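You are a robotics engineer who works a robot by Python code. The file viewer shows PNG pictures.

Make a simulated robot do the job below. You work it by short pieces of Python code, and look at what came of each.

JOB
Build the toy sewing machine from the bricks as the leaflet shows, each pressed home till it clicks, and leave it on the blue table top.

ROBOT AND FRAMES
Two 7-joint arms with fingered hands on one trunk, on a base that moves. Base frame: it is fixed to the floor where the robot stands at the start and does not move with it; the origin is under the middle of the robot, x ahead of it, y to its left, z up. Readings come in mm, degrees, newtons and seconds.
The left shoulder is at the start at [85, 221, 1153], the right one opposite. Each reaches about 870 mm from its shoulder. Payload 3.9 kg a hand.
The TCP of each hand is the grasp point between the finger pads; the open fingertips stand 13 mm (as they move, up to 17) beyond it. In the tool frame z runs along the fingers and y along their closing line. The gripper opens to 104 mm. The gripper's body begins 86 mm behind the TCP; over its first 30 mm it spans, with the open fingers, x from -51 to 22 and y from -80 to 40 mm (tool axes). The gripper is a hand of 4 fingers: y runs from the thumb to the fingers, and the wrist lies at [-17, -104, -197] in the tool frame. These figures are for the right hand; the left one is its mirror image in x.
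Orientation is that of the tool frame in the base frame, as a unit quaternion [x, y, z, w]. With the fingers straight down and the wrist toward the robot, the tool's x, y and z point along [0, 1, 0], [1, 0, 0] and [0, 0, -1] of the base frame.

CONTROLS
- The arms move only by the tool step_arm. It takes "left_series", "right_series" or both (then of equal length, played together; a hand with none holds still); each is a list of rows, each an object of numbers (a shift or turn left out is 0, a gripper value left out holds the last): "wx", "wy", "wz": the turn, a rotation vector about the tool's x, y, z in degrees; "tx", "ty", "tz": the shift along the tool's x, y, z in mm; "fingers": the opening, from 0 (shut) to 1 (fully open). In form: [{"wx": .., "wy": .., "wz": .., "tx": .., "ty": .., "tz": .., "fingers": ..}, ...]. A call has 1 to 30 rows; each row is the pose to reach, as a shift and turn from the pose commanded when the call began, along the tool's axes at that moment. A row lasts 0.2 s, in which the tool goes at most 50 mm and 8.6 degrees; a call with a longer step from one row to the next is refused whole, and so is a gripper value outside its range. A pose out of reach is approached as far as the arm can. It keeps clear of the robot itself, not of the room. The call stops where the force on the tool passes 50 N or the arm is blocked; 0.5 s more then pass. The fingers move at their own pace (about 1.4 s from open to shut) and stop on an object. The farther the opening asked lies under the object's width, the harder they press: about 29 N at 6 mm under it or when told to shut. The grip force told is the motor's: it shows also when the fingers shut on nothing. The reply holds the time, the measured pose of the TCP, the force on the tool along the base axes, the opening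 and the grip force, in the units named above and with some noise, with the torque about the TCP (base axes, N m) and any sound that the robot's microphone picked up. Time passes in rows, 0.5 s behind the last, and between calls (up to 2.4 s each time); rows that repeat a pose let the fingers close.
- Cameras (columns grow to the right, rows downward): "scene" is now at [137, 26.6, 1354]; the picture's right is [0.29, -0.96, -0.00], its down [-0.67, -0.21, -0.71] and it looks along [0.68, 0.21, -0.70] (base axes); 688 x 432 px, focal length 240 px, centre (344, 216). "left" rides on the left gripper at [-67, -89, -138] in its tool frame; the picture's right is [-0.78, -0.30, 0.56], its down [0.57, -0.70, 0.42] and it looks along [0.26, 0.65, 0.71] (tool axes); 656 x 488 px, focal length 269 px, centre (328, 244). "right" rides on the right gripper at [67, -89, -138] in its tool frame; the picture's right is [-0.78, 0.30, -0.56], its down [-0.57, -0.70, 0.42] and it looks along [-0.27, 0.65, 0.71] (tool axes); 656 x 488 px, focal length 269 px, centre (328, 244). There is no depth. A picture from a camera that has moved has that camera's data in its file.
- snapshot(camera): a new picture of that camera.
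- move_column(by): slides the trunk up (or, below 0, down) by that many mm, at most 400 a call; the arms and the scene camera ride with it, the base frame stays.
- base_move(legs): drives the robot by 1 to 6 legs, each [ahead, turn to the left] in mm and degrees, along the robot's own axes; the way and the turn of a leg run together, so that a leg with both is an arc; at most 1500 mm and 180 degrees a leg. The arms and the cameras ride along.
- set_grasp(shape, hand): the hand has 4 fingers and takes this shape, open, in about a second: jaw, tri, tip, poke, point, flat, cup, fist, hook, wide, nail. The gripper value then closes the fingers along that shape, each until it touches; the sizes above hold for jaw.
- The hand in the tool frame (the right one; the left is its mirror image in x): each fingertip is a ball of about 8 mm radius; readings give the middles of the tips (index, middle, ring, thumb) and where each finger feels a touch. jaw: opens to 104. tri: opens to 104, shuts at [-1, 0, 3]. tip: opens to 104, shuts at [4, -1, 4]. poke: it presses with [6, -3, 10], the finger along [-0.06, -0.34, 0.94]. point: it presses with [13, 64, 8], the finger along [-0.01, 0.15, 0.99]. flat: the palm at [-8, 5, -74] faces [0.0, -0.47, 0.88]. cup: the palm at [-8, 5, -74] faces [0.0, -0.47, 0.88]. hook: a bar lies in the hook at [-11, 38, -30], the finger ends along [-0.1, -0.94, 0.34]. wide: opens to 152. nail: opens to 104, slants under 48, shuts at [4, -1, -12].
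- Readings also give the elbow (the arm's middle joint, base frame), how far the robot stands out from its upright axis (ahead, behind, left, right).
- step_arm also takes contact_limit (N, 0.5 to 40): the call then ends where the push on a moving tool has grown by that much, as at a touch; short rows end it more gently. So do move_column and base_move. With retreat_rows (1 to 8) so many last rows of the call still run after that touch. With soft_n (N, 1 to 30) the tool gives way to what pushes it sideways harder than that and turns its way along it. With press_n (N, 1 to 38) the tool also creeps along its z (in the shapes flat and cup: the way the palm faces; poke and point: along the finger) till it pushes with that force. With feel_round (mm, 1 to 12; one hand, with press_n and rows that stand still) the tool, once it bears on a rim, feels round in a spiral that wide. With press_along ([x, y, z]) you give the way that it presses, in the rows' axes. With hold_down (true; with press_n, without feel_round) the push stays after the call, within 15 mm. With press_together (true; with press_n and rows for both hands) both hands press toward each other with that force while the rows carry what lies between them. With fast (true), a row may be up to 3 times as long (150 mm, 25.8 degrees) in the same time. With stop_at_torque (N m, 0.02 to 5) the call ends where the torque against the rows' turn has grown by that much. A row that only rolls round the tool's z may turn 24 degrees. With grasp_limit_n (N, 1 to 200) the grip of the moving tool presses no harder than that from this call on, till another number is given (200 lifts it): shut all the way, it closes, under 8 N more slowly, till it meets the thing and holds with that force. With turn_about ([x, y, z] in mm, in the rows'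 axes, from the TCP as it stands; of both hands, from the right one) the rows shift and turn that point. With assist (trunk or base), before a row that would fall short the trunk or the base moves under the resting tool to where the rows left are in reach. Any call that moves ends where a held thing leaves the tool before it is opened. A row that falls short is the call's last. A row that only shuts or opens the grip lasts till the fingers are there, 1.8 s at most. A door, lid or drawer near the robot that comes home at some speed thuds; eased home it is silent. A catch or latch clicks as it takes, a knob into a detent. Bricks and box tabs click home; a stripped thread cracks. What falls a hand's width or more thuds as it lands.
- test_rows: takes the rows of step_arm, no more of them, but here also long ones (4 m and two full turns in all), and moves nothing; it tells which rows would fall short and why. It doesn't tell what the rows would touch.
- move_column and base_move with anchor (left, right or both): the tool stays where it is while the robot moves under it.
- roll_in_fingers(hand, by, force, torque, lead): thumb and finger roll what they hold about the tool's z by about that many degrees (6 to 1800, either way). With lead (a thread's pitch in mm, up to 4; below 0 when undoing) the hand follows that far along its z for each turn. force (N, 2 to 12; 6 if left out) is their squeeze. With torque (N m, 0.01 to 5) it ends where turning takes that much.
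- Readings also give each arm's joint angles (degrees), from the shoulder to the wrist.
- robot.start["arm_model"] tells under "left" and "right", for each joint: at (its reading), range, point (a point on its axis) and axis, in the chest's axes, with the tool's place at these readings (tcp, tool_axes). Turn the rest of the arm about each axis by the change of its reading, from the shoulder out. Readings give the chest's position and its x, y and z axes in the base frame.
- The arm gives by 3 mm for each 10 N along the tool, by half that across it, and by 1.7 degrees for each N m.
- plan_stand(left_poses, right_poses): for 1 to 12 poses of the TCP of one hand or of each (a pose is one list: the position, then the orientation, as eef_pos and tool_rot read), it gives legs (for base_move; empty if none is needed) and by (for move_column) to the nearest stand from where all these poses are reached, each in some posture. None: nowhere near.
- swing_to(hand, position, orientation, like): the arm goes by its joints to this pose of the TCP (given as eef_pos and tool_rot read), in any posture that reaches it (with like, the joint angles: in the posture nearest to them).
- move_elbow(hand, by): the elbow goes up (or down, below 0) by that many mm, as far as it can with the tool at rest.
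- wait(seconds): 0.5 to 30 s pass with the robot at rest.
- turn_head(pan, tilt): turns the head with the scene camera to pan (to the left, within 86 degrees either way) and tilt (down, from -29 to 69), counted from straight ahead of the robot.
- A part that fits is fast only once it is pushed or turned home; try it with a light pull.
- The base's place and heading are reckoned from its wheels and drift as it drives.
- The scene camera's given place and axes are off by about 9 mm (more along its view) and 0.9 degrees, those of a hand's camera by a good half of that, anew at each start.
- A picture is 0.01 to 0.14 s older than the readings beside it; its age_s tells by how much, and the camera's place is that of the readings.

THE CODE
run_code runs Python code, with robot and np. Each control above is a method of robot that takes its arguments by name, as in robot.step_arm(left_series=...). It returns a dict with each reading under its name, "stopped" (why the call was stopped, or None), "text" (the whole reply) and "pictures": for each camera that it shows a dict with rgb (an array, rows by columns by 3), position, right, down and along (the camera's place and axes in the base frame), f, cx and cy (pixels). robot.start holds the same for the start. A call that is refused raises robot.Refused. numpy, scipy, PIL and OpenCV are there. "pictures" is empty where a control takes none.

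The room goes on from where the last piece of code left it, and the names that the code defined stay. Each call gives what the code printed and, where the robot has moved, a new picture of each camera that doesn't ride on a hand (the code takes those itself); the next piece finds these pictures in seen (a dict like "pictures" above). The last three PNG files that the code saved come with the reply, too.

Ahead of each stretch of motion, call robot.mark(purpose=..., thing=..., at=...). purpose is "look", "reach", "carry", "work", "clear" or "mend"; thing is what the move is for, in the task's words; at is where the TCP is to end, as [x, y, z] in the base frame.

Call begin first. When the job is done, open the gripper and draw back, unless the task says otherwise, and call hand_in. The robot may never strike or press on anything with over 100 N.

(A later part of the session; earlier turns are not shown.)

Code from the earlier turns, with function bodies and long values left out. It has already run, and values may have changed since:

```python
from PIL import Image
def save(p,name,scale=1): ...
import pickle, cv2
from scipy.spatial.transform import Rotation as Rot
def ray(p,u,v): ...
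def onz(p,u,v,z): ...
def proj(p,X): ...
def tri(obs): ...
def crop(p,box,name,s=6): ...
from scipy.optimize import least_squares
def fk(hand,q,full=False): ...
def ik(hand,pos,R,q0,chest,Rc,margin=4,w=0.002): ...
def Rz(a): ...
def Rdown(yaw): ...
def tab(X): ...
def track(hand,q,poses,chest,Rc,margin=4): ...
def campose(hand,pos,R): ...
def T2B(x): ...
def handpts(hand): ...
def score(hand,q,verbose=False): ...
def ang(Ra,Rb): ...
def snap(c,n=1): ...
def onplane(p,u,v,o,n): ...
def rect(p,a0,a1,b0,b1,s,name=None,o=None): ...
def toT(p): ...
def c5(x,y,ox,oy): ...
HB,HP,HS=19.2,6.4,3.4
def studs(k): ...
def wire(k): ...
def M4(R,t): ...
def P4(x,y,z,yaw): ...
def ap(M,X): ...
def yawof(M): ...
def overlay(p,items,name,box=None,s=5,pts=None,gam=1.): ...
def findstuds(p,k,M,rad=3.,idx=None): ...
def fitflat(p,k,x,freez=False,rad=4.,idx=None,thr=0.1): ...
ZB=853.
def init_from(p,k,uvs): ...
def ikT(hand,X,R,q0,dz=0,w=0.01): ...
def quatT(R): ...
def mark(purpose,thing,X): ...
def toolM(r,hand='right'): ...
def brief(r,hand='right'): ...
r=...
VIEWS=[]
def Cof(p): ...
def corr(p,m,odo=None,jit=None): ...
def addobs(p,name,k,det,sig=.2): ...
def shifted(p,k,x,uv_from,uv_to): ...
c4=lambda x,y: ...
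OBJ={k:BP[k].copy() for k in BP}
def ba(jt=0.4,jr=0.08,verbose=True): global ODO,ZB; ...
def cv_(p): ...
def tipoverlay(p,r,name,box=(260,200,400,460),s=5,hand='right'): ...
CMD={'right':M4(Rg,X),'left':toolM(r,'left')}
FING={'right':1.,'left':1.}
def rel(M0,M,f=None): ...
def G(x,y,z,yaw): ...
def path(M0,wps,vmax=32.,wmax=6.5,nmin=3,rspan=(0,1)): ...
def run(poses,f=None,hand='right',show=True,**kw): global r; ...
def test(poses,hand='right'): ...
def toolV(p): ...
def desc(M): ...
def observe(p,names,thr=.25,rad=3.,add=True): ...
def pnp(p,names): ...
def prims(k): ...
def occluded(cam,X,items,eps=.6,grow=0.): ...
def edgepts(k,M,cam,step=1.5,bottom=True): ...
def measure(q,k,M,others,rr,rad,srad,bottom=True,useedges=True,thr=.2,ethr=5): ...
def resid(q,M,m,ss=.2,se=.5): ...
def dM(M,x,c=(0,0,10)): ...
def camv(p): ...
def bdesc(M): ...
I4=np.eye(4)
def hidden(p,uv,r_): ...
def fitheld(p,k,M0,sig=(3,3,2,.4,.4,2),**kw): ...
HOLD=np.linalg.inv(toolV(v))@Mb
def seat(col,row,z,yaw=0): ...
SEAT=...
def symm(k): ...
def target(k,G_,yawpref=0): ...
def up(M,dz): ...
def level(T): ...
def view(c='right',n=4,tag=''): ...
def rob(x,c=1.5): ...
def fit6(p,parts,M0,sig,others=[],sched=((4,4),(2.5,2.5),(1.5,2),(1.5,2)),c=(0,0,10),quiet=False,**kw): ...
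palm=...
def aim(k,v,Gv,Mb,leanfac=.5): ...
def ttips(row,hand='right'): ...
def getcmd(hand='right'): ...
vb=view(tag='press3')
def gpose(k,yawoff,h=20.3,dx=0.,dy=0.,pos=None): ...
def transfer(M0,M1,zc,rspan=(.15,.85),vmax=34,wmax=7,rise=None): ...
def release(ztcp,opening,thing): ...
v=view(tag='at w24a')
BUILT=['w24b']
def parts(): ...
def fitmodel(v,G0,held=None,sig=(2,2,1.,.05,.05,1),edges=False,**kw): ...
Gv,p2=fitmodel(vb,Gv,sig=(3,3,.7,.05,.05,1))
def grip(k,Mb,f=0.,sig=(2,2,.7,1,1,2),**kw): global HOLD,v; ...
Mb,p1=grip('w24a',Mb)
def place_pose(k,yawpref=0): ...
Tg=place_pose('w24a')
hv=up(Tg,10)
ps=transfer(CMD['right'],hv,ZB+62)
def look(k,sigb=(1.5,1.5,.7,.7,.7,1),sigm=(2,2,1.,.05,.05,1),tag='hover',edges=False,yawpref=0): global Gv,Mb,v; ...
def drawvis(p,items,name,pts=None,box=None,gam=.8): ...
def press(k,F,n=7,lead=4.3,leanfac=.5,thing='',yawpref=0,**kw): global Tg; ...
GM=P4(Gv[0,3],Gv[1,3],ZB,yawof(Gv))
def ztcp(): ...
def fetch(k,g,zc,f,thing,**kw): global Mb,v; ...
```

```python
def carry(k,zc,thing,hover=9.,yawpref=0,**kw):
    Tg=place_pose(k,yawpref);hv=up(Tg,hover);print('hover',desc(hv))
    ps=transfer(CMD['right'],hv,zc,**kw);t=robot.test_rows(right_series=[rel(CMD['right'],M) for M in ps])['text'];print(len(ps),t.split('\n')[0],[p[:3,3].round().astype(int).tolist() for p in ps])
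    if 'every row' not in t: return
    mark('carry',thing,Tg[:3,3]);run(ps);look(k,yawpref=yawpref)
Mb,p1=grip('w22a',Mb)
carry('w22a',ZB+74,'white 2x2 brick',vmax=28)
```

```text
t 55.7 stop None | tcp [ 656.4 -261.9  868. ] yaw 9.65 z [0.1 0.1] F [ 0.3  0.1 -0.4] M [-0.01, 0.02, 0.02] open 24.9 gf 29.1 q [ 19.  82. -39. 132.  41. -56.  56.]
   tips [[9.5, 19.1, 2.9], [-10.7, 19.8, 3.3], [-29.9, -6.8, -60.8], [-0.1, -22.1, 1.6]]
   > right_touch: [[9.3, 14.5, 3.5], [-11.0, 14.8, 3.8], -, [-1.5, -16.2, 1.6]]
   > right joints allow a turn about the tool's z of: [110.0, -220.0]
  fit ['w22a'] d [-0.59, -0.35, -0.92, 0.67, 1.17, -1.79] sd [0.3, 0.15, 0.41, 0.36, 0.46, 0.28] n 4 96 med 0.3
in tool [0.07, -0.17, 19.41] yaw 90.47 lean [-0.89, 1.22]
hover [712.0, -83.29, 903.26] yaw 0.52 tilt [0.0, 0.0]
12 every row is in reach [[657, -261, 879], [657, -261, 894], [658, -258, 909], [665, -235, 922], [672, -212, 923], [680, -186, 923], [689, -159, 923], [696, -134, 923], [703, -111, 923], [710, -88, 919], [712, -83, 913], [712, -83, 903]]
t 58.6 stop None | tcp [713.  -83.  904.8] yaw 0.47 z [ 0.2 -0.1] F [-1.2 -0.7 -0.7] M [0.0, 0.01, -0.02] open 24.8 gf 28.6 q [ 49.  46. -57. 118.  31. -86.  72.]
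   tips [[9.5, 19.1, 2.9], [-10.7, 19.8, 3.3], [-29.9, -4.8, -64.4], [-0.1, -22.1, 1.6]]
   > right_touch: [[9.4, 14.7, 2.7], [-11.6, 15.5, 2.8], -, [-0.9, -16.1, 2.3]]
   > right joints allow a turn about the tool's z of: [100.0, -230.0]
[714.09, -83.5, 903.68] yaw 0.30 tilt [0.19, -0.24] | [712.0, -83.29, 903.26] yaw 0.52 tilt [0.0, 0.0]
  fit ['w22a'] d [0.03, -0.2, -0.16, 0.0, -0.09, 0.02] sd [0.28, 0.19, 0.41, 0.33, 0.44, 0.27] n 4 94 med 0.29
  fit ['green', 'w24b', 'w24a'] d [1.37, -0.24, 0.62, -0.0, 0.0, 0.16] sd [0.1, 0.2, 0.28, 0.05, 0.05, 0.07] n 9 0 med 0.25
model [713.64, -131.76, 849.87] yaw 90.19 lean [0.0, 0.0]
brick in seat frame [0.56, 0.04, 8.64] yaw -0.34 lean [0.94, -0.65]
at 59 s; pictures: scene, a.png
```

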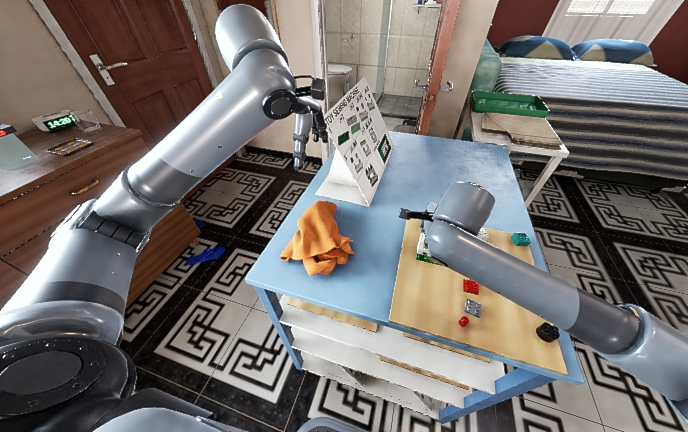

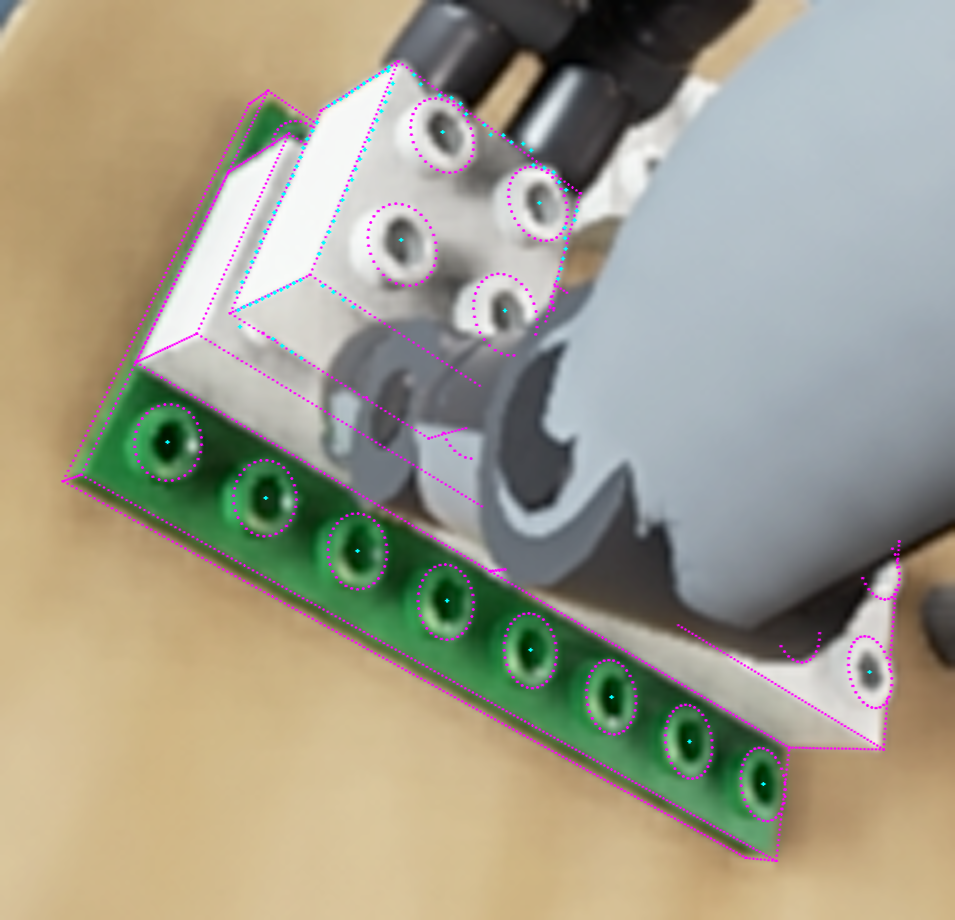

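```python
ok=press('w22a',28,n=6,thing='white 2x2 brick')
look('w22a',sigb=(2,2,3,2,2,2),tag='pressed')
```

```text
aim [711.28, -83.24, 894.6] yaw 0.87 tilt [0.47, -0.32]
t 59.3 stop None | tcp [710.8 -84.  899.3] yaw 0.88 z [ 0.1 -0.2] F [-0.6 -0.5  0.6] M [-0.02, -0.01, -0.01] open 24.8 gf 29.3 q [ 48.  46. -57. 118.  31. -85.  72.]
   tips [[9.5, 19.1, 2.9], [-10.7, 19.8, 3.3], [-29.9, -4.8, -64.4], [-0.1, -22.1, 1.6]]
   > right_touch: [[8.2, 15.3, 3.0], [-11.4, 14.9, 3.4], -, [-1.3, -15.5, 1.2]]
   > right joints allow a turn about the tool's z of: [100.0, -230.0]
t 60.7 stop None | tcp [712.1 -82.2 895.8] yaw 0.88 z [1.6 0.1] F [-1.7 -1.5 26. ] M [-0.03, -0.02, -0.03] open 25.5 gf 28.7 q [ 48.  46. -58. 117.  28. -84.  72.]
   tips [[8.8, 18.6, 3.6], [-10.9, 19.0, 3.0], [-29.4, -3.9, -65.1], [-0.1, -22.1, 1.6]]
   > right_touch: [[9.1, 15.9, 2.9], [-11.2, 14.4, 2.5], -, [-1.2, -17.2, 1.7]]
   > right joints allow a turn about the tool's z of: [100.0, -230.0]
cmd [711.83, -83.71, 878.42] yaw 0.86 tilt [0.5, -0.36]
[711.97, -82.44, 893.52] yaw 0.97 tilt [1.65, 0.04] | [711.83, -83.71, 878.42] yaw 0.86 tilt [0.5, -0.36]
  fit ['w22a'] d [0.1, -0.94, 1.21, -1.06, 0.06, 0.02] sd [0.4, 0.24, 0.54, 0.4, 0.55, 0.31] n 4 88 med 0.29
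  fit ['green', 'w24b', 'w24a'] d [0.56, 0.86, -0.69, -0.0, 0.0, 0.33] sd [0.11, 0.19, 0.25, 0.05, 0.05, 0.08] n 10 0 med 0.44
model [712.83, -130.66, 848.56] yaw 90.37 lean [0.0, 0.0]
brick in seat frame [-0.08, -0.82, 1.16] yaw 0.16 lean [-0.37, 0.15]
at 61 s; pictures: scene, a.png
```

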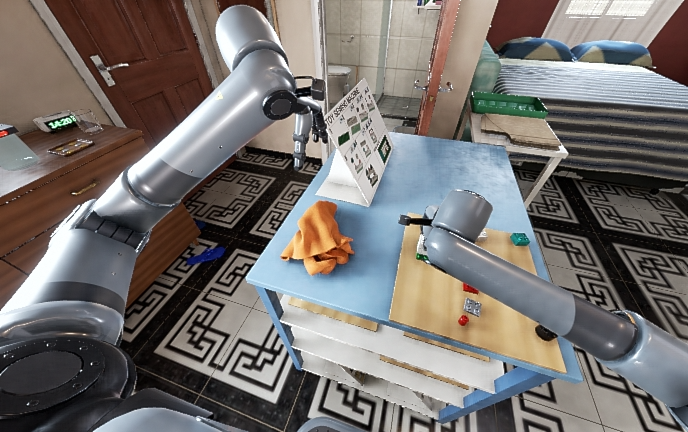

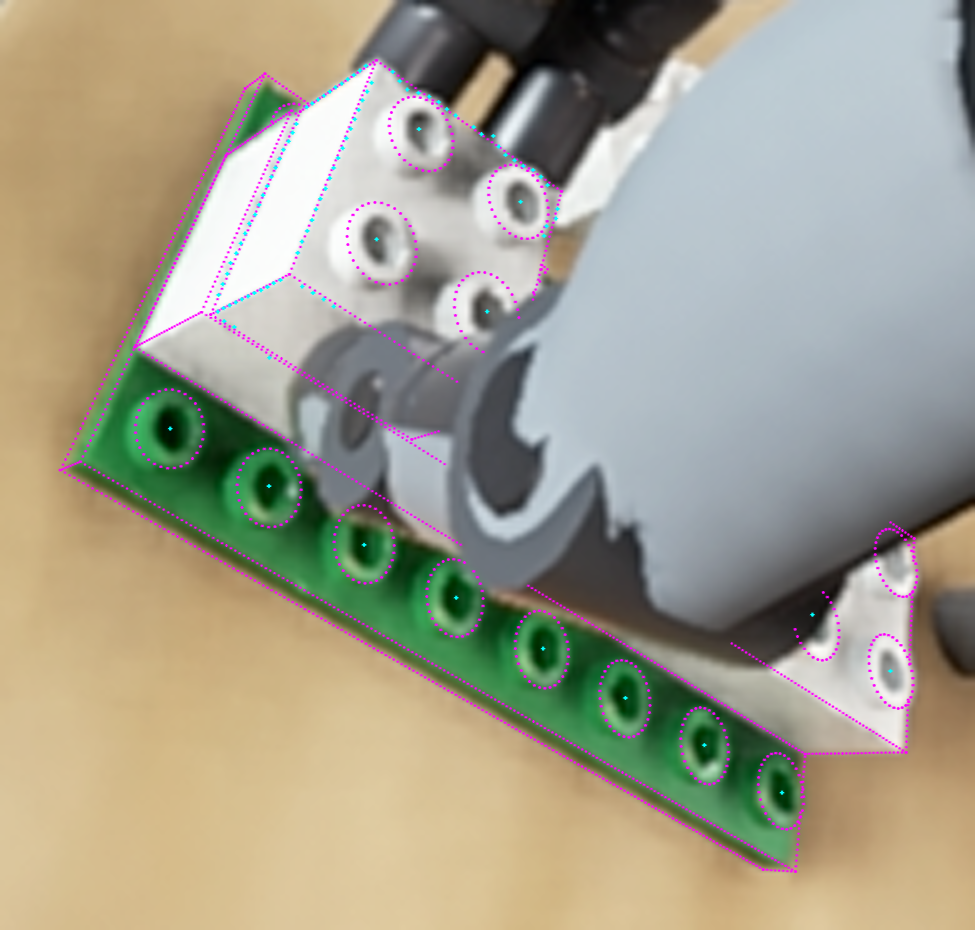

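```python
def more(F,n=6,**kw):
    run([CMD['right']]*n,press_n=F,**kw);CMD['right']=getcmd();print('cmd',desc(CMD['right']));return 'click' in r['text']
ok=more(38,6)
look('w22a',sigb=(2,2,3,2,2,2),tag='pressed')
```

```text
t 62.4 stop None | tcp [713.1 -82.3 879.6] yaw 0.97 z [ 2.1 -0.1] F [ 1.9 -1.9 32.2] M [-0.08, -0.08, -0.14] open 23.0 gf 26.8 q [ 46.  46. -59. 116.  26. -82.  73.]
   tips [[7.5, 14.7, 2.2], [-11.6, 16.8, 0.3], [-29.4, -3.9, -65.1], [0.0, -16.2, 1.3]]
   > right_touch: [[11.4, 13.6, 9.4], [-10.7, 12.9, 8.2], -, [-4.1, -17.6, 8.9]]
   > right joints allow a turn about the tool's z of: [50.0, -230.0]
cmd [712.13, -83.59, 859.21] yaw 0.85 tilt [0.51, -0.35]
[713.39, -81.68, 879.76] yaw 0.88 tilt [2.18, -0.12] | [712.13, -83.59, 859.21] yaw 0.85 tilt [0.51, -0.35]
  fit ['w22a'] d [-1.33, -1.4, -5.23, 0.41, 2.19, -1.7] sd [0.73, 0.39, 1.0, 0.48, 1.66, 0.66] n 0 62 med 0.32
  fit ['green', 'w24b', 'w24a'] d [-1.21, 1.48, 0.74, -0.0, 0.0, 0.26] sd [0.1, 0.17, 0.2, 0.05, 0.05, 0.06] n 11 0 med 0.51
model [711.06, -130.04, 849.99] yaw 90.29 lean [0.0, 0.0]
brick in seat frame [1.43, -0.94, -20.46] yaw -1.59 lean [1.2, -1.17]
at 62 s; pictures: scene, a.png
```

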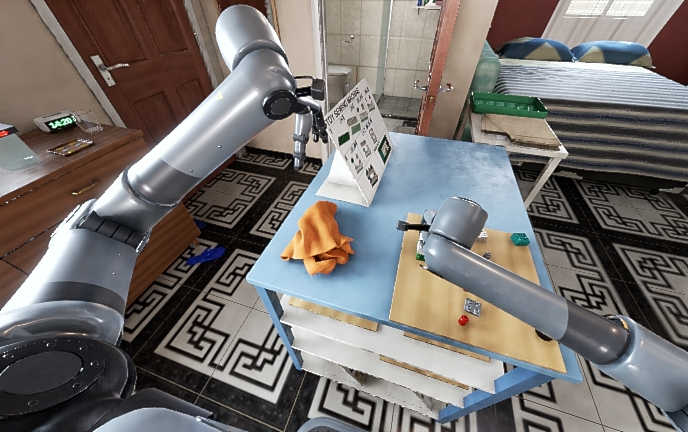

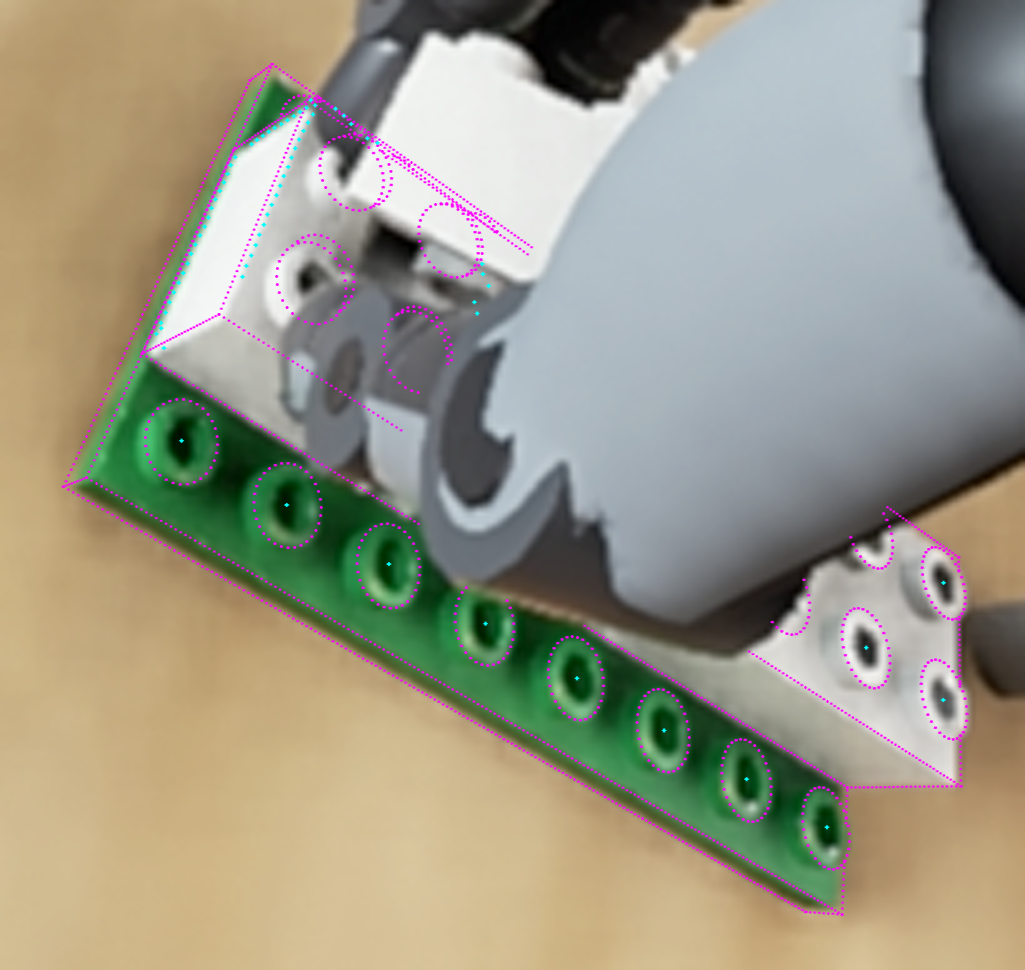

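```python
im=Image.fromarray((255*(v['rgb']/255.)**.8).astype(np.uint8)).crop((260,190,440,400));im.resize((im.width*6,im.height*6),Image.BICUBIC).save('a.png')
sv=view('scene');crop(sv,(390,185,500,285),'b.png',9)
lv=view('left');save(lv,'c.png',2)
print(r['text'])
```

```text
t: 62.4
left_eef_pos: [607.4, 403.7, 1105.1]
left_tool_rot: [0.591, 0.807, 0.002, 0.001]
left_wrist_force: [-0.6, 0.2, -0.4]
left_mean force: [0.14, 0.23, 0.06]
left_moment: [0.02, 0.02, 0.0]
left_opening: 103.7
left_gripper_force: 0.1
left_shape: jaw
left_fingertips: [[-12.8, 58.9, 2.5], [10.4, 59.6, 4.4], [34.9, 59.8, 0.6], [-0.3, -59.6, 0.9]]
left_joint angles: [46.7, 59.7, -17.3, 122.6, 57.8, -101.7, 49.4]
left_elbow: [260.2, 518.0, 1086.2]
right_eef_pos: [705.8, 131.0, 879.6]
right_tool_rot: [0.587, 0.809, 0.014, 0.012]
right_wrist_force: [2.4, -1.3, 32.2]
right_mean force: [0.42, -1.8, 27.35]
right_moment: [-0.05, -0.1, -0.14]
right_opening: 23.0
right_gripper_force: 26.8
right_shape: tri
right_fingertips: [[7.5, 14.7, 2.2], [-11.6, 16.8, 0.3], [-29.4, -3.9, -65.1], [0.0, -16.2, 1.3]]
right_touch: [[11.4, 13.6, 9.4], [-10.7, 12.9, 8.2], -, [-4.1, -17.6, 8.9]]
right_joint angles: [46.5, 45.6, -58.8, 115.9, 26.1, -81.9, 72.8]
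right_elbow: [531.9, -257.3, 1023.9]
right joints allow a turn about the tool's z of: [50.0, -230.0]
trunk travel left (down, up): [-600.0, 340.0]
robot x, y, heading: [141.1, 20.7, 17.2]
stands out: [637.0, 235.0, 519.0, 451.0]
chest position: [136.6, 21.5, 1146.0]
chest axes: [[0.9536, 0.301, 0.0038], [-0.301, 0.9536, -0.0003], [-0.0037, -0.0009, 1.0]]
head pan, tilt: [17.1, 44.6]
at 62 s; pictures: a.png, b.png, c.png
```

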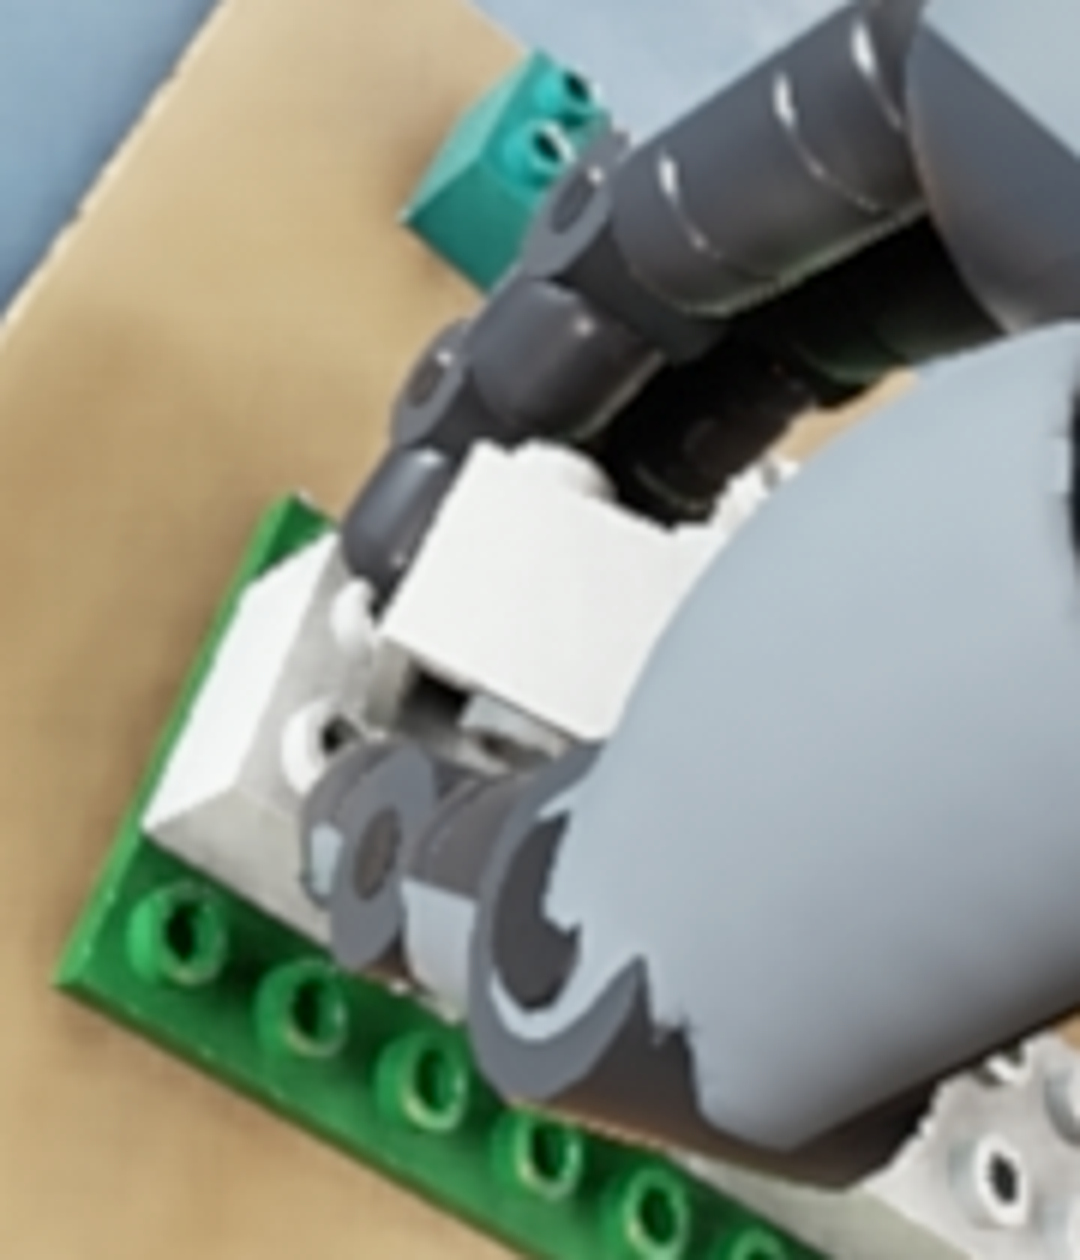

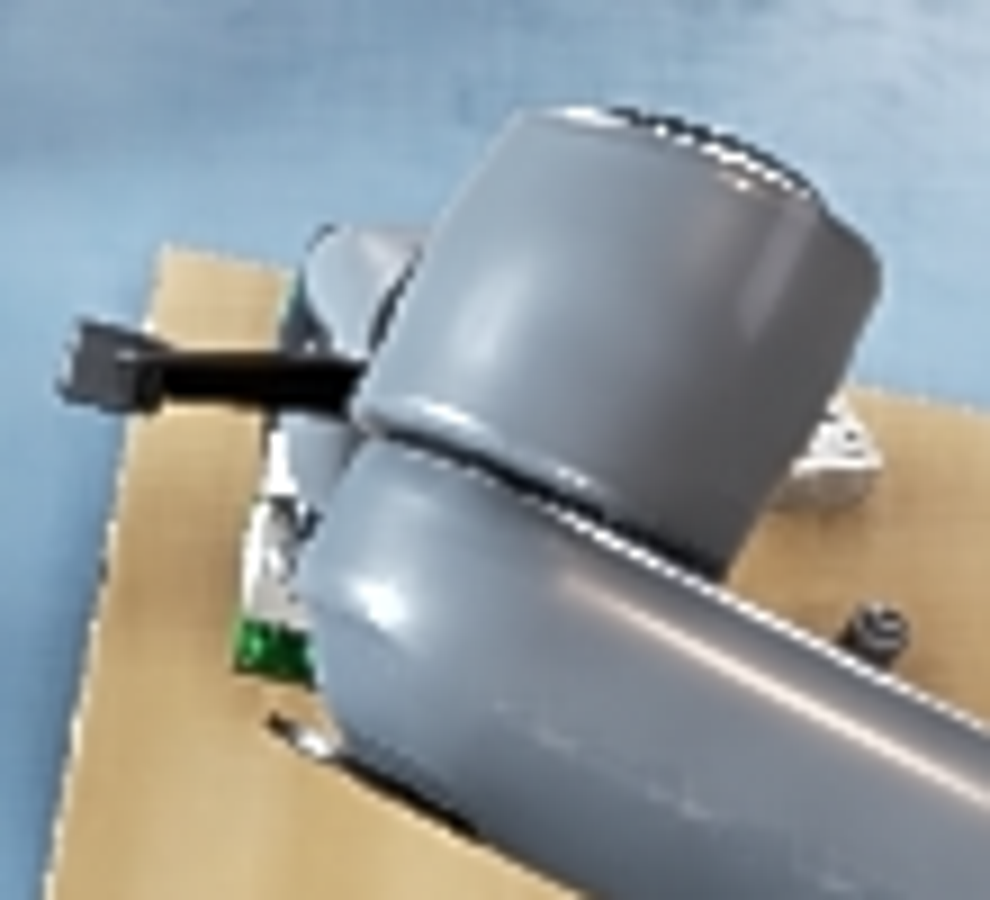

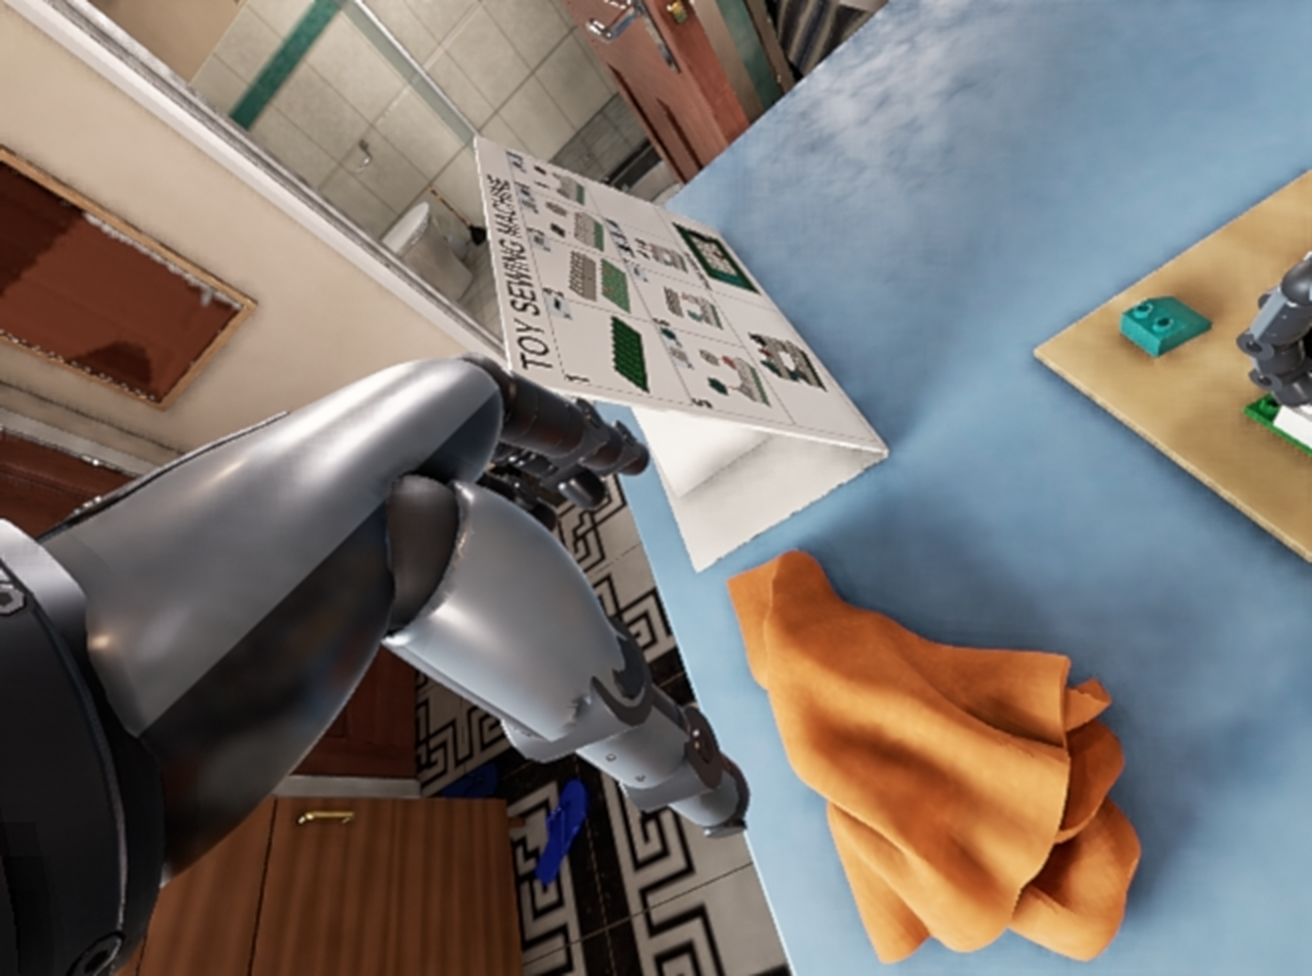

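```python
v=view(tag='tumbled')
im=Image.fromarray((255*(v['rgb']/255.)**1.3).astype(np.uint8)).crop((300,240,400,350));im.resize((im.width*10,im.height*10),Image.BICUBIC).save('a.png')
print(desc(toolV(v)))
```

```text
[713.39, -81.68, 879.76] yaw 0.88 tilt [2.18, -0.12]
at 62 s; pictures: a.png
```

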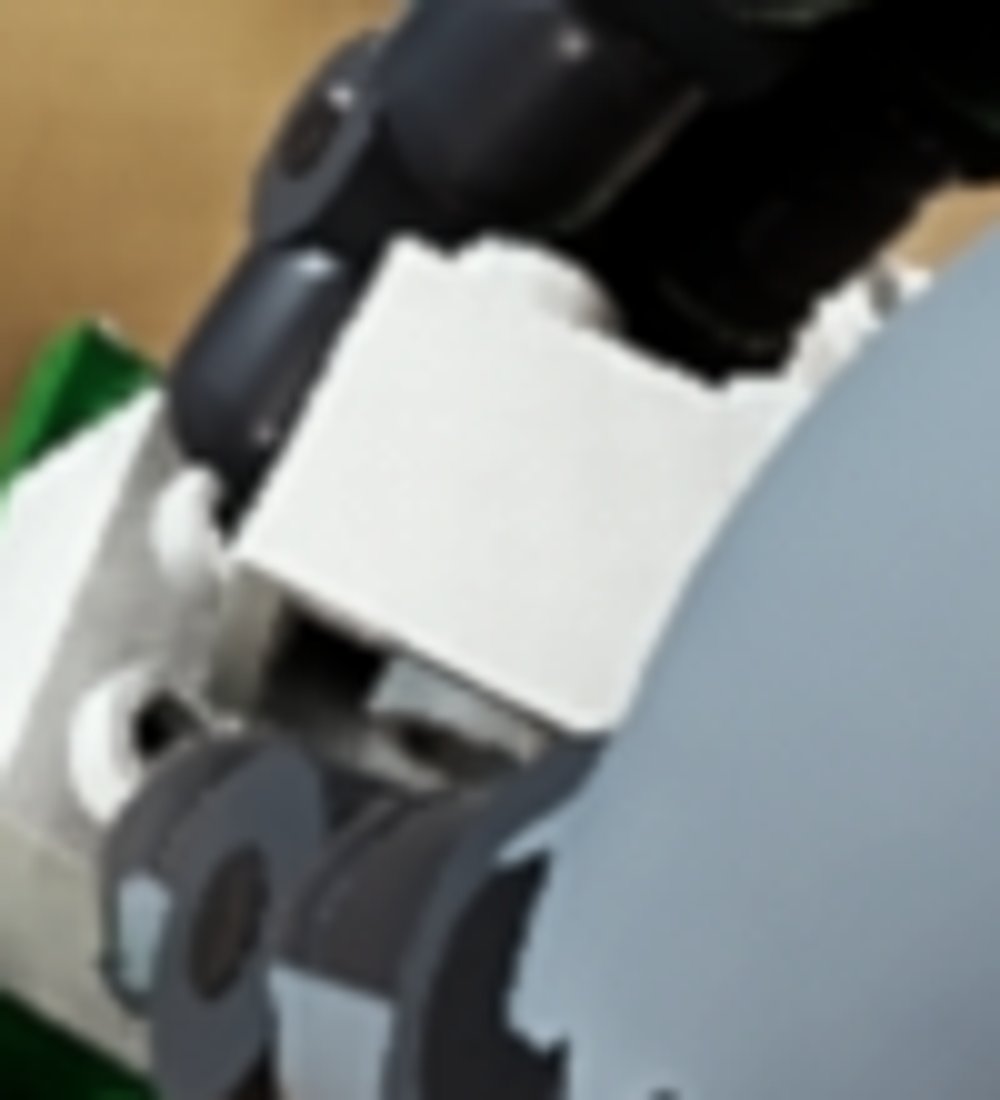

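```python
q=cv_(v);Tt=toolV(v)
c10=lambda x,y:np.array([x/10+300,y/10+240])
# brick frame: x toward tool +x, -y face is the one seen
def linedist(a,b,u): d=(b-a)/np.linalg.norm(b-a);return np.cross(d,u-a)
res=[]
for a0 in (50,70,90,110):
    M0=M4(Rot.from_euler('y',a0,degrees=True).as_matrix()@Rz(90),Tt[:3,3]+[-10,0,15])
    def f(x):
        M=dM(M0,x);P=lambda X:proj(q,ap(M,X))
        A,B,C,D,E=P([15.9,15.9,0]),P([15.9,15.9,HB]),P([-15.9,15.9,0]),P([-15.9,15.9,HB]),P([15.9,-15.9,0])
        return np.r_[A-c10(228,555),B-c10(400,236),linedist(A,C,c10(585,735)),linedist(B,D,c10(720,387)),linedist(A,E,c10(212,690))*.5,x[:3]*.01]
    s=least_squares(f,np.zeros(6));M=dM(M0,s.x);res.append((s.cost,M));print(round(s.cost,3),'centre in tool',ap(np.linalg.inv(Tt)@M,[0,0,9.6]),'axes(world)',np.round(M[:3,:3].T,2).tolist())
Mt=min(res,key=lambda t:t[0])[1]
C=np.array([[x,y,z] for x in(-16,16) for y in(-16,16) for z in(0,HB)]);print(ap(np.linalg.inv(Tt)@Mt,C));print('world z',ap(Mt,C)[:,2],'bed top',ZB+HP+HB)
overlay(q,[('w22a',Mt)],'a.png',box=(290,230,410,360),s=8)
```

```text
0.222 centre in tool [  2.    5.8 -24.4] axes(world) [[0.0, 0.96, -0.27], [-0.8, 0.16, 0.58], [0.6, 0.21, 0.77]]
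0.005 centre in tool [ -0.6  -6.7 -25.3] axes(world) [[0.15, 0.88, -0.45], [-0.22, 0.47, 0.85], [0.96, -0.02, 0.26]]
0.008 centre in tool [ -0.6  -6.7 -25.3] axes(world) [[0.15, 0.88, -0.45], [-0.22, 0.47, 0.85], [0.96, -0.02, 0.27]]
0.012 centre in tool [ -0.6  -6.6 -25.3] axes(world) [[0.15, 0.88, -0.45], [-0.22, 0.47, 0.85], [0.96, -0.02, 0.27]]
[[-21.9 -15.4 -16.6]
 [-22.6   3.3 -21. ]
 [ -6.7 -21.2 -44.2]
 [ -7.4  -2.5 -48.6]
 [  6.3 -10.8  -2.1]
 [  5.5   7.8  -6.5]
 [ 21.5 -16.7 -29.6]
 [ 20.7   2.  -34. ]]
world z [895.9 900.9 923.1 928.2 881.4 886.5 908.7 913.8] bed top 874.8482741653895
at 62 s; pictures: a.png
```

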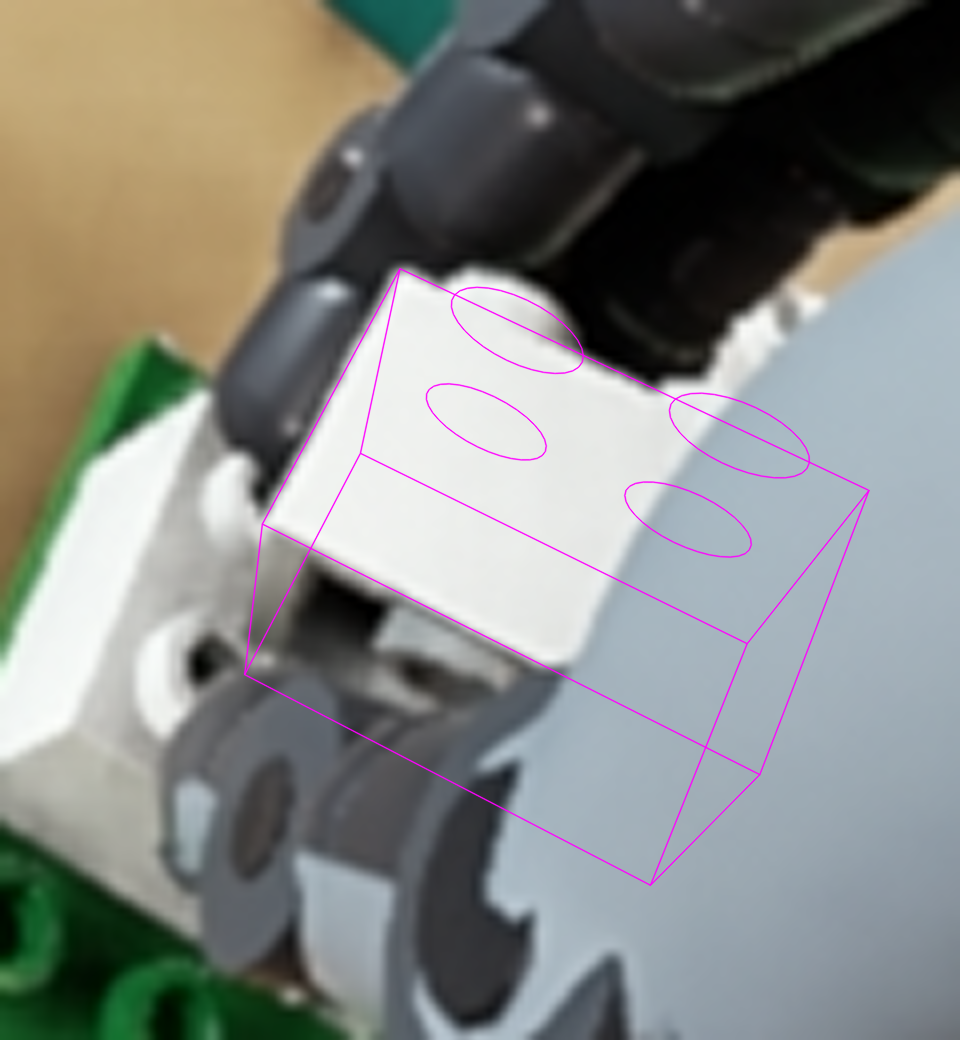

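```python
mark('mend','white 2x2 brick',toolM(r)[:3,3]+[0,0,2])
c=CMD['right'].copy()
run([up(c,8),up(c,16),up(c,21.5)],0.23)
v=view(tag='tumbled2');print(desc(toolV(v)))
im=Image.fromarray((255*(v['rgb']/255.)**1.).astype(np.uint8)).crop((260,200,440,400));im.resize((im.width*6,im.height*6),Image.BICUBIC).save('a.png')
```

```text
t 63.7 stop None | tcp [712.4 -84.8 880.8] yaw 0.88 z [ 0.4 -0.3] F [0.4 0.3 0.5] M [-0.04, 0.01, 0.01] open 25.2 gf 0.0 q [ 47.  46. -58. 117.  28. -84.  72.]
   tips [[9.0, 19.9, 4.1], [-11.0, 19.9, 3.7], [-30.1, -7.8, -54.2], [0.5, -24.6, 3.8]]
   > right joints allow a turn about the tool's z of: [100.0, -230.0]
[711.37, -84.88, 881.88] yaw 0.79 tilt [0.5, -0.51]
at 64 s; pictures: scene, a.png
```

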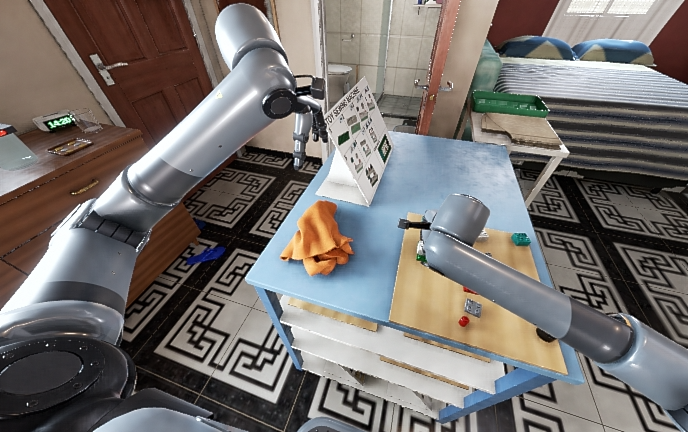

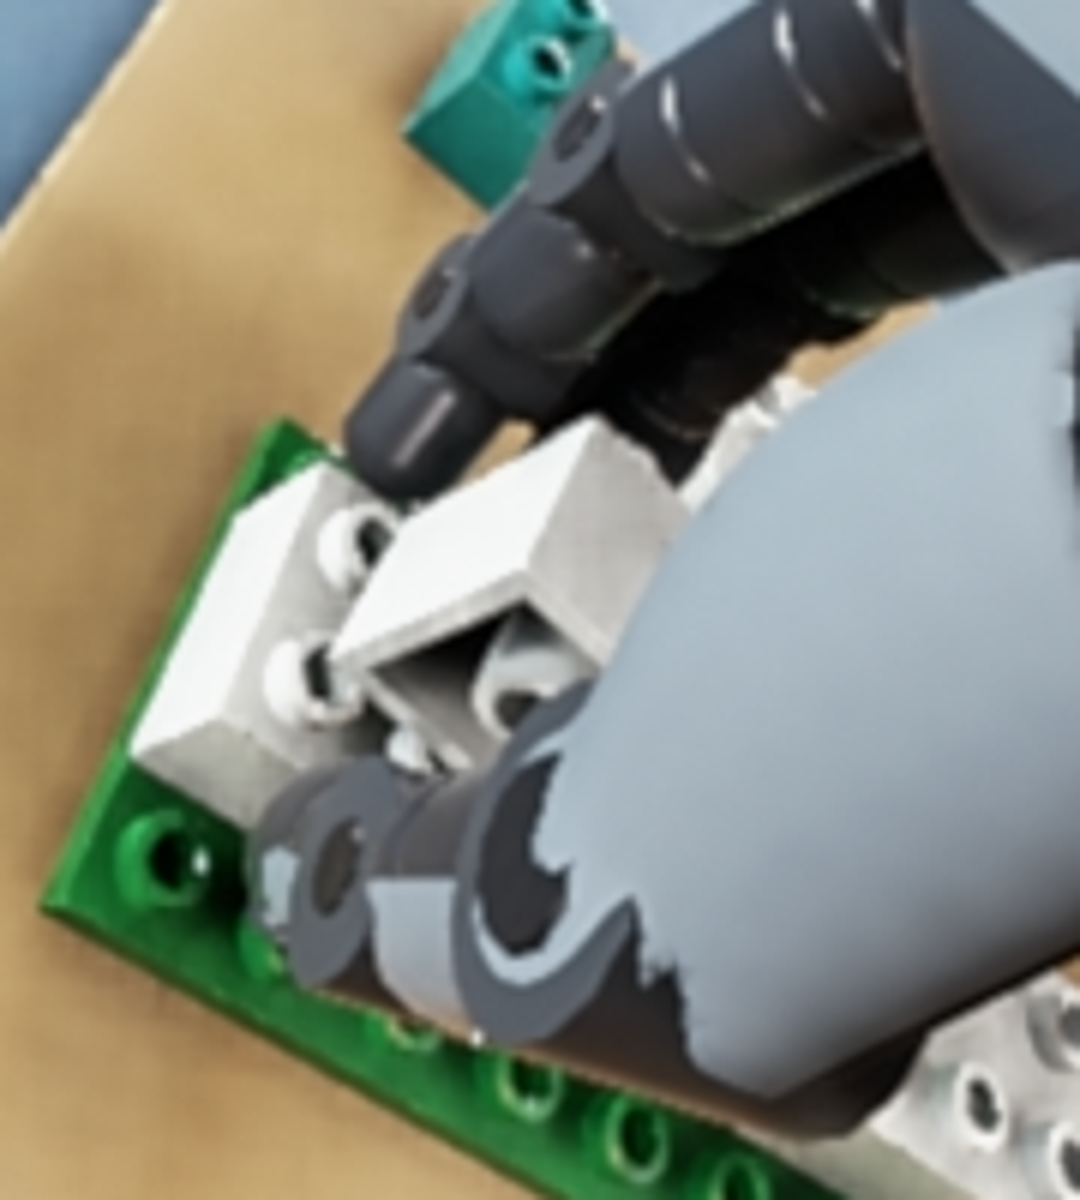

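```python
q=cv_(v);Tt=toolV(v)
c6=lambda x,y:np.array([x/6+260,y/6+200])
M0=M4(Rot.from_euler('y',90,degrees=True).as_matrix()@Rz(90),[702,-92,894])
def f(x):
    M=dM(M0,x);P=lambda X:proj(q,ap(M,X))
    A,B,C,D,E=P([15.9,15.9,0]),P([15.9,15.9,HB]),P([-15.9,15.9,0]),P([15.9,-15.9,HB]),P([15.9,-15.9,0])
    return np.r_[A-c6(525,570),B-c6(597,414),E-c6(333,658),linedist(A,C,c6(610,650)),linedist(B,D,c6(420,512)),x[:3]*.01]
s=least_squares(f,np.zeros(6));Mt=dM(M0,s.x);print(s.fun)
Gv,p2=fit6(v,parts(),GM,(2,2,1,.05,.05,1),others=[('w22a',Mt)],c=(0,0,6),useedges=False);print(bdesc(Gv))
Mt,p1=fitheld(v,'w22a',Mt,sig=(3,3,3,5,5,5),useedges=True,thr=9)
print('centre',ap(Mt,[0,0,9.6]),'axes',np.round(Mt[:3,:3].T,2).tolist());print(ap(Mt,C))
drawvis(v,[('w22a',Mt)]+[(a,Gv@m) for a,m in parts()],'a.png',p1)
w=[x for x in VIEWS if x['tag']=='pressed w22a'][0]
im=Image.fromarray((255*(w['rgb']/255.)**2.5).astype(np.uint8)).crop((270,250,370,350));im.resize((im.width*9,im.height*9),Image.BICUBIC).save('b.png')
```

```text
[-0.3  0.2  0.2  0.2 -0.1 -0.   0.4 -0.  -0.  -0.   0. ]
  fit ['green', 'w24b', 'w24a'] d [-2.45, -0.65, 1.57, -0.0, 0.01, 0.57] sd [0.1, 0.19, 0.22, 0.05, 0.05, 0.07] n 9 0 med 0.43
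[709.83, -132.18, 850.82] yaw 90.60 lean [0.01, 0.0]
  fit ['w22a'] d [-3.59, 2.58, 4.24, -0.3, -2.28, -0.48] sd [0.76, 0.52, 1.09, 0.44, 0.71, 0.47] n 0 79 med 0.29
centre [707.5 -90.9 899.6] axes [[0.13, 0.99, -0.01], [-0.07, 0.02, 1.0], [0.99, -0.13, 0.07]]
[[ 697.  -105.9  883.2]
 [ 716.  -108.3  884.5]
 [ 694.8 -105.2  915.1]
 [ 713.8 -107.6  916.4]
 [ 701.1  -74.2  882.7]
 [ 720.1  -76.6  884.1]
 [ 698.9  -73.5  914.7]
 [ 717.9  -75.9  916. ]]
at 64 s; pictures: a.png, b.png
```

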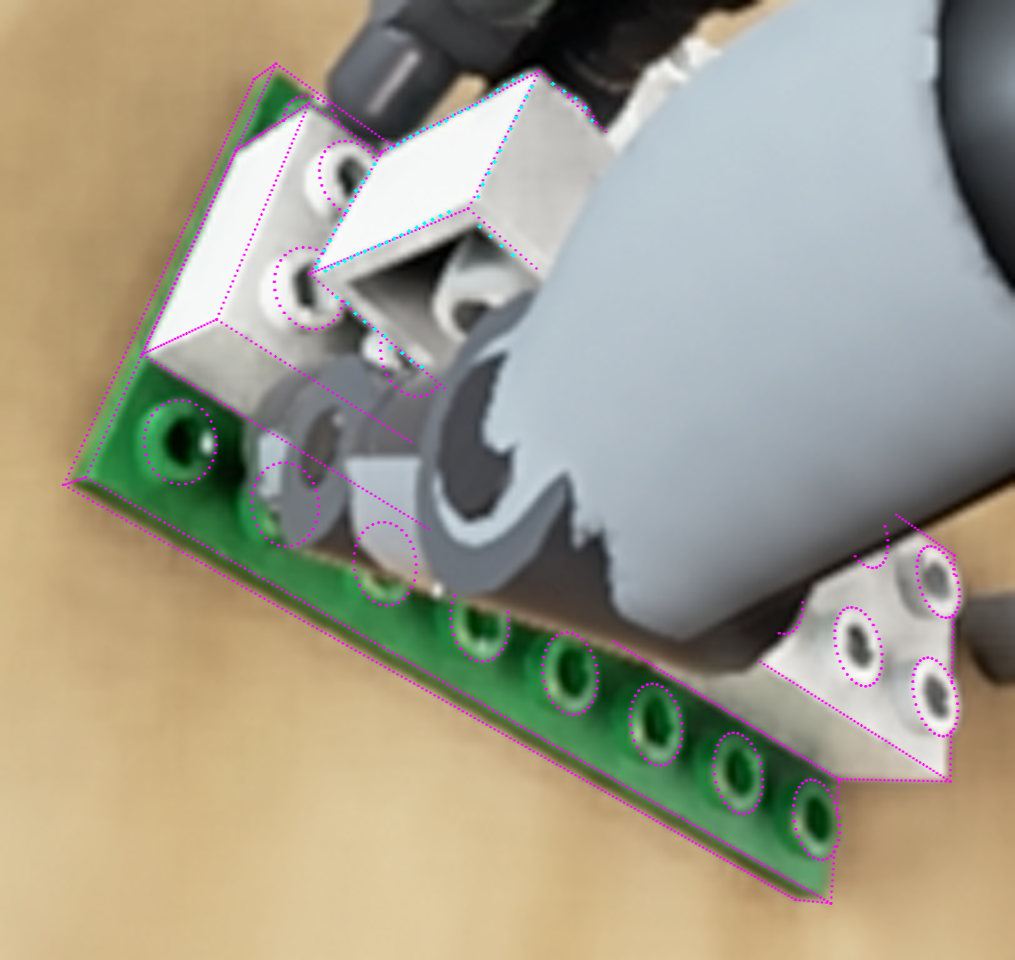

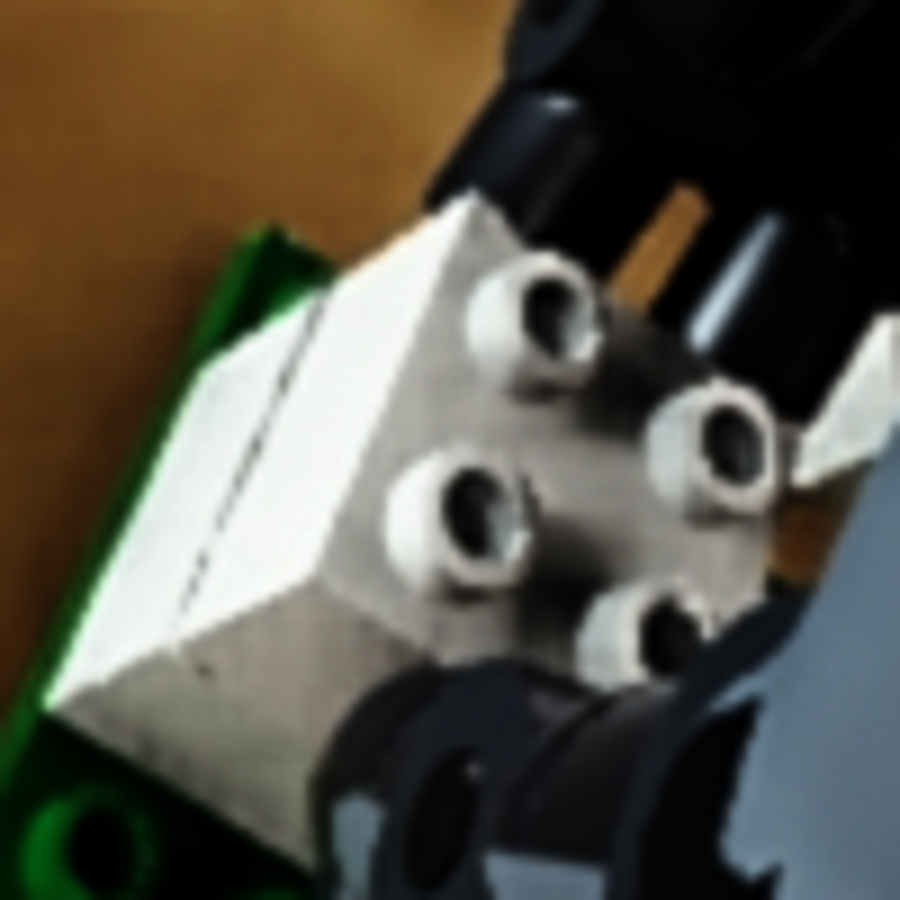

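```python
GM=P4(710.8,-132.4,ZB,90.5)
bc=np.array([710.5,-93,894.7]);uy=-7.5
u_=Rz(uy)[:,0];w_=Rz(uy)[:,1];Z_=np.array([0,0,1.])
Mside=M4(np.c_[w_,Z_,u_],bc-9.6*u_)
def tiltR(yaw,a): return Rdown(yaw)@Rot.from_euler('y',a,degrees=True).as_matrix()
TIP=np.array([3.,0,4.])
def pickpose(al):
    R=tiltR(90+uy,al);return M4(R,ap(Mside,[0,0,13.5])-R@TIP)
q0=np.array(r['right_joint angles'])
for al in (25,30,35,40,45):
    Pp=pickpose(al);H_=np.linalg.inv(Pp)@Mside;Pq=GM@SEAT['w22a']@np.linalg.inv(H_)
    out=[]
    for M in (Pp,Pq):
        q,e=ikT('right',M[:3,3],M[:3,:3],[49,49,-44,99,92,-71,-40]);out.append((np.round(q).tolist(),round(e,1)))
    print(al,np.round(Pp[:3,2],2).tolist(),np.round(Pq[:3,2],2).tolist(),out,'cam',ap(Pq,[67,-89,-138]))
```

```text
25 [-0.42, 0.06, -0.91] [0.91, 0.01, -0.42] [([59.0, 38.0, -42.0, 72.0, 106.0, -88.0, -35.0], np.float64(0.0)), ([6.0, 37.0, -35.0, 126.0, 17.0, -36.0, -56.0], np.float64(0.0))] cam [ 555.4 -174.8  890.4]
30 [-0.5, 0.07, -0.87] [0.87, 0.01, -0.5] [([60.0, 35.0, -41.0, 65.0, 107.0, -92.0, -35.0], np.float64(0.0)), ([11.0, 41.0, -36.0, 127.0, 22.0, -40.0, -51.0], np.float64(0.0))] cam [ 556.2 -174.8  903.9]
35 [-0.57, 0.07, -0.82] [0.82, 0.01, -0.57] [([62.0, 31.0, -40.0, 57.0, 108.0, -96.0, -36.0], np.float64(0.0)), ([15.0, 44.0, -38.0, 127.0, 27.0, -43.0, -47.0], np.float64(0.0))] cam [ 558.1 -174.7  917.4]
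40 [-0.64, 0.08, -0.77] [0.77, 0.01, -0.64] [([65.0, 27.0, -39.0, 48.0, 109.0, -101.0, -37.0], np.float64(0.0)), ([20.0, 48.0, -39.0, 126.0, 33.0, -45.0, -43.0], np.float64(0.0))] cam [ 561.2 -174.7  930.6]
45 [-0.7, 0.09, -0.71] [0.71, 0.01, -0.71] [([69.0, 22.0, -36.0, 35.0, 106.0, -106.0, -40.0], np.float64(0.0)), ([24.0, 50.0, -40.0, 126.0, 40.0, -48.0, -41.0], np.float64(0.0))] cam [ 565.5 -174.7  943.5]
at 64 s; pictures: none, as the robot has not moved
```

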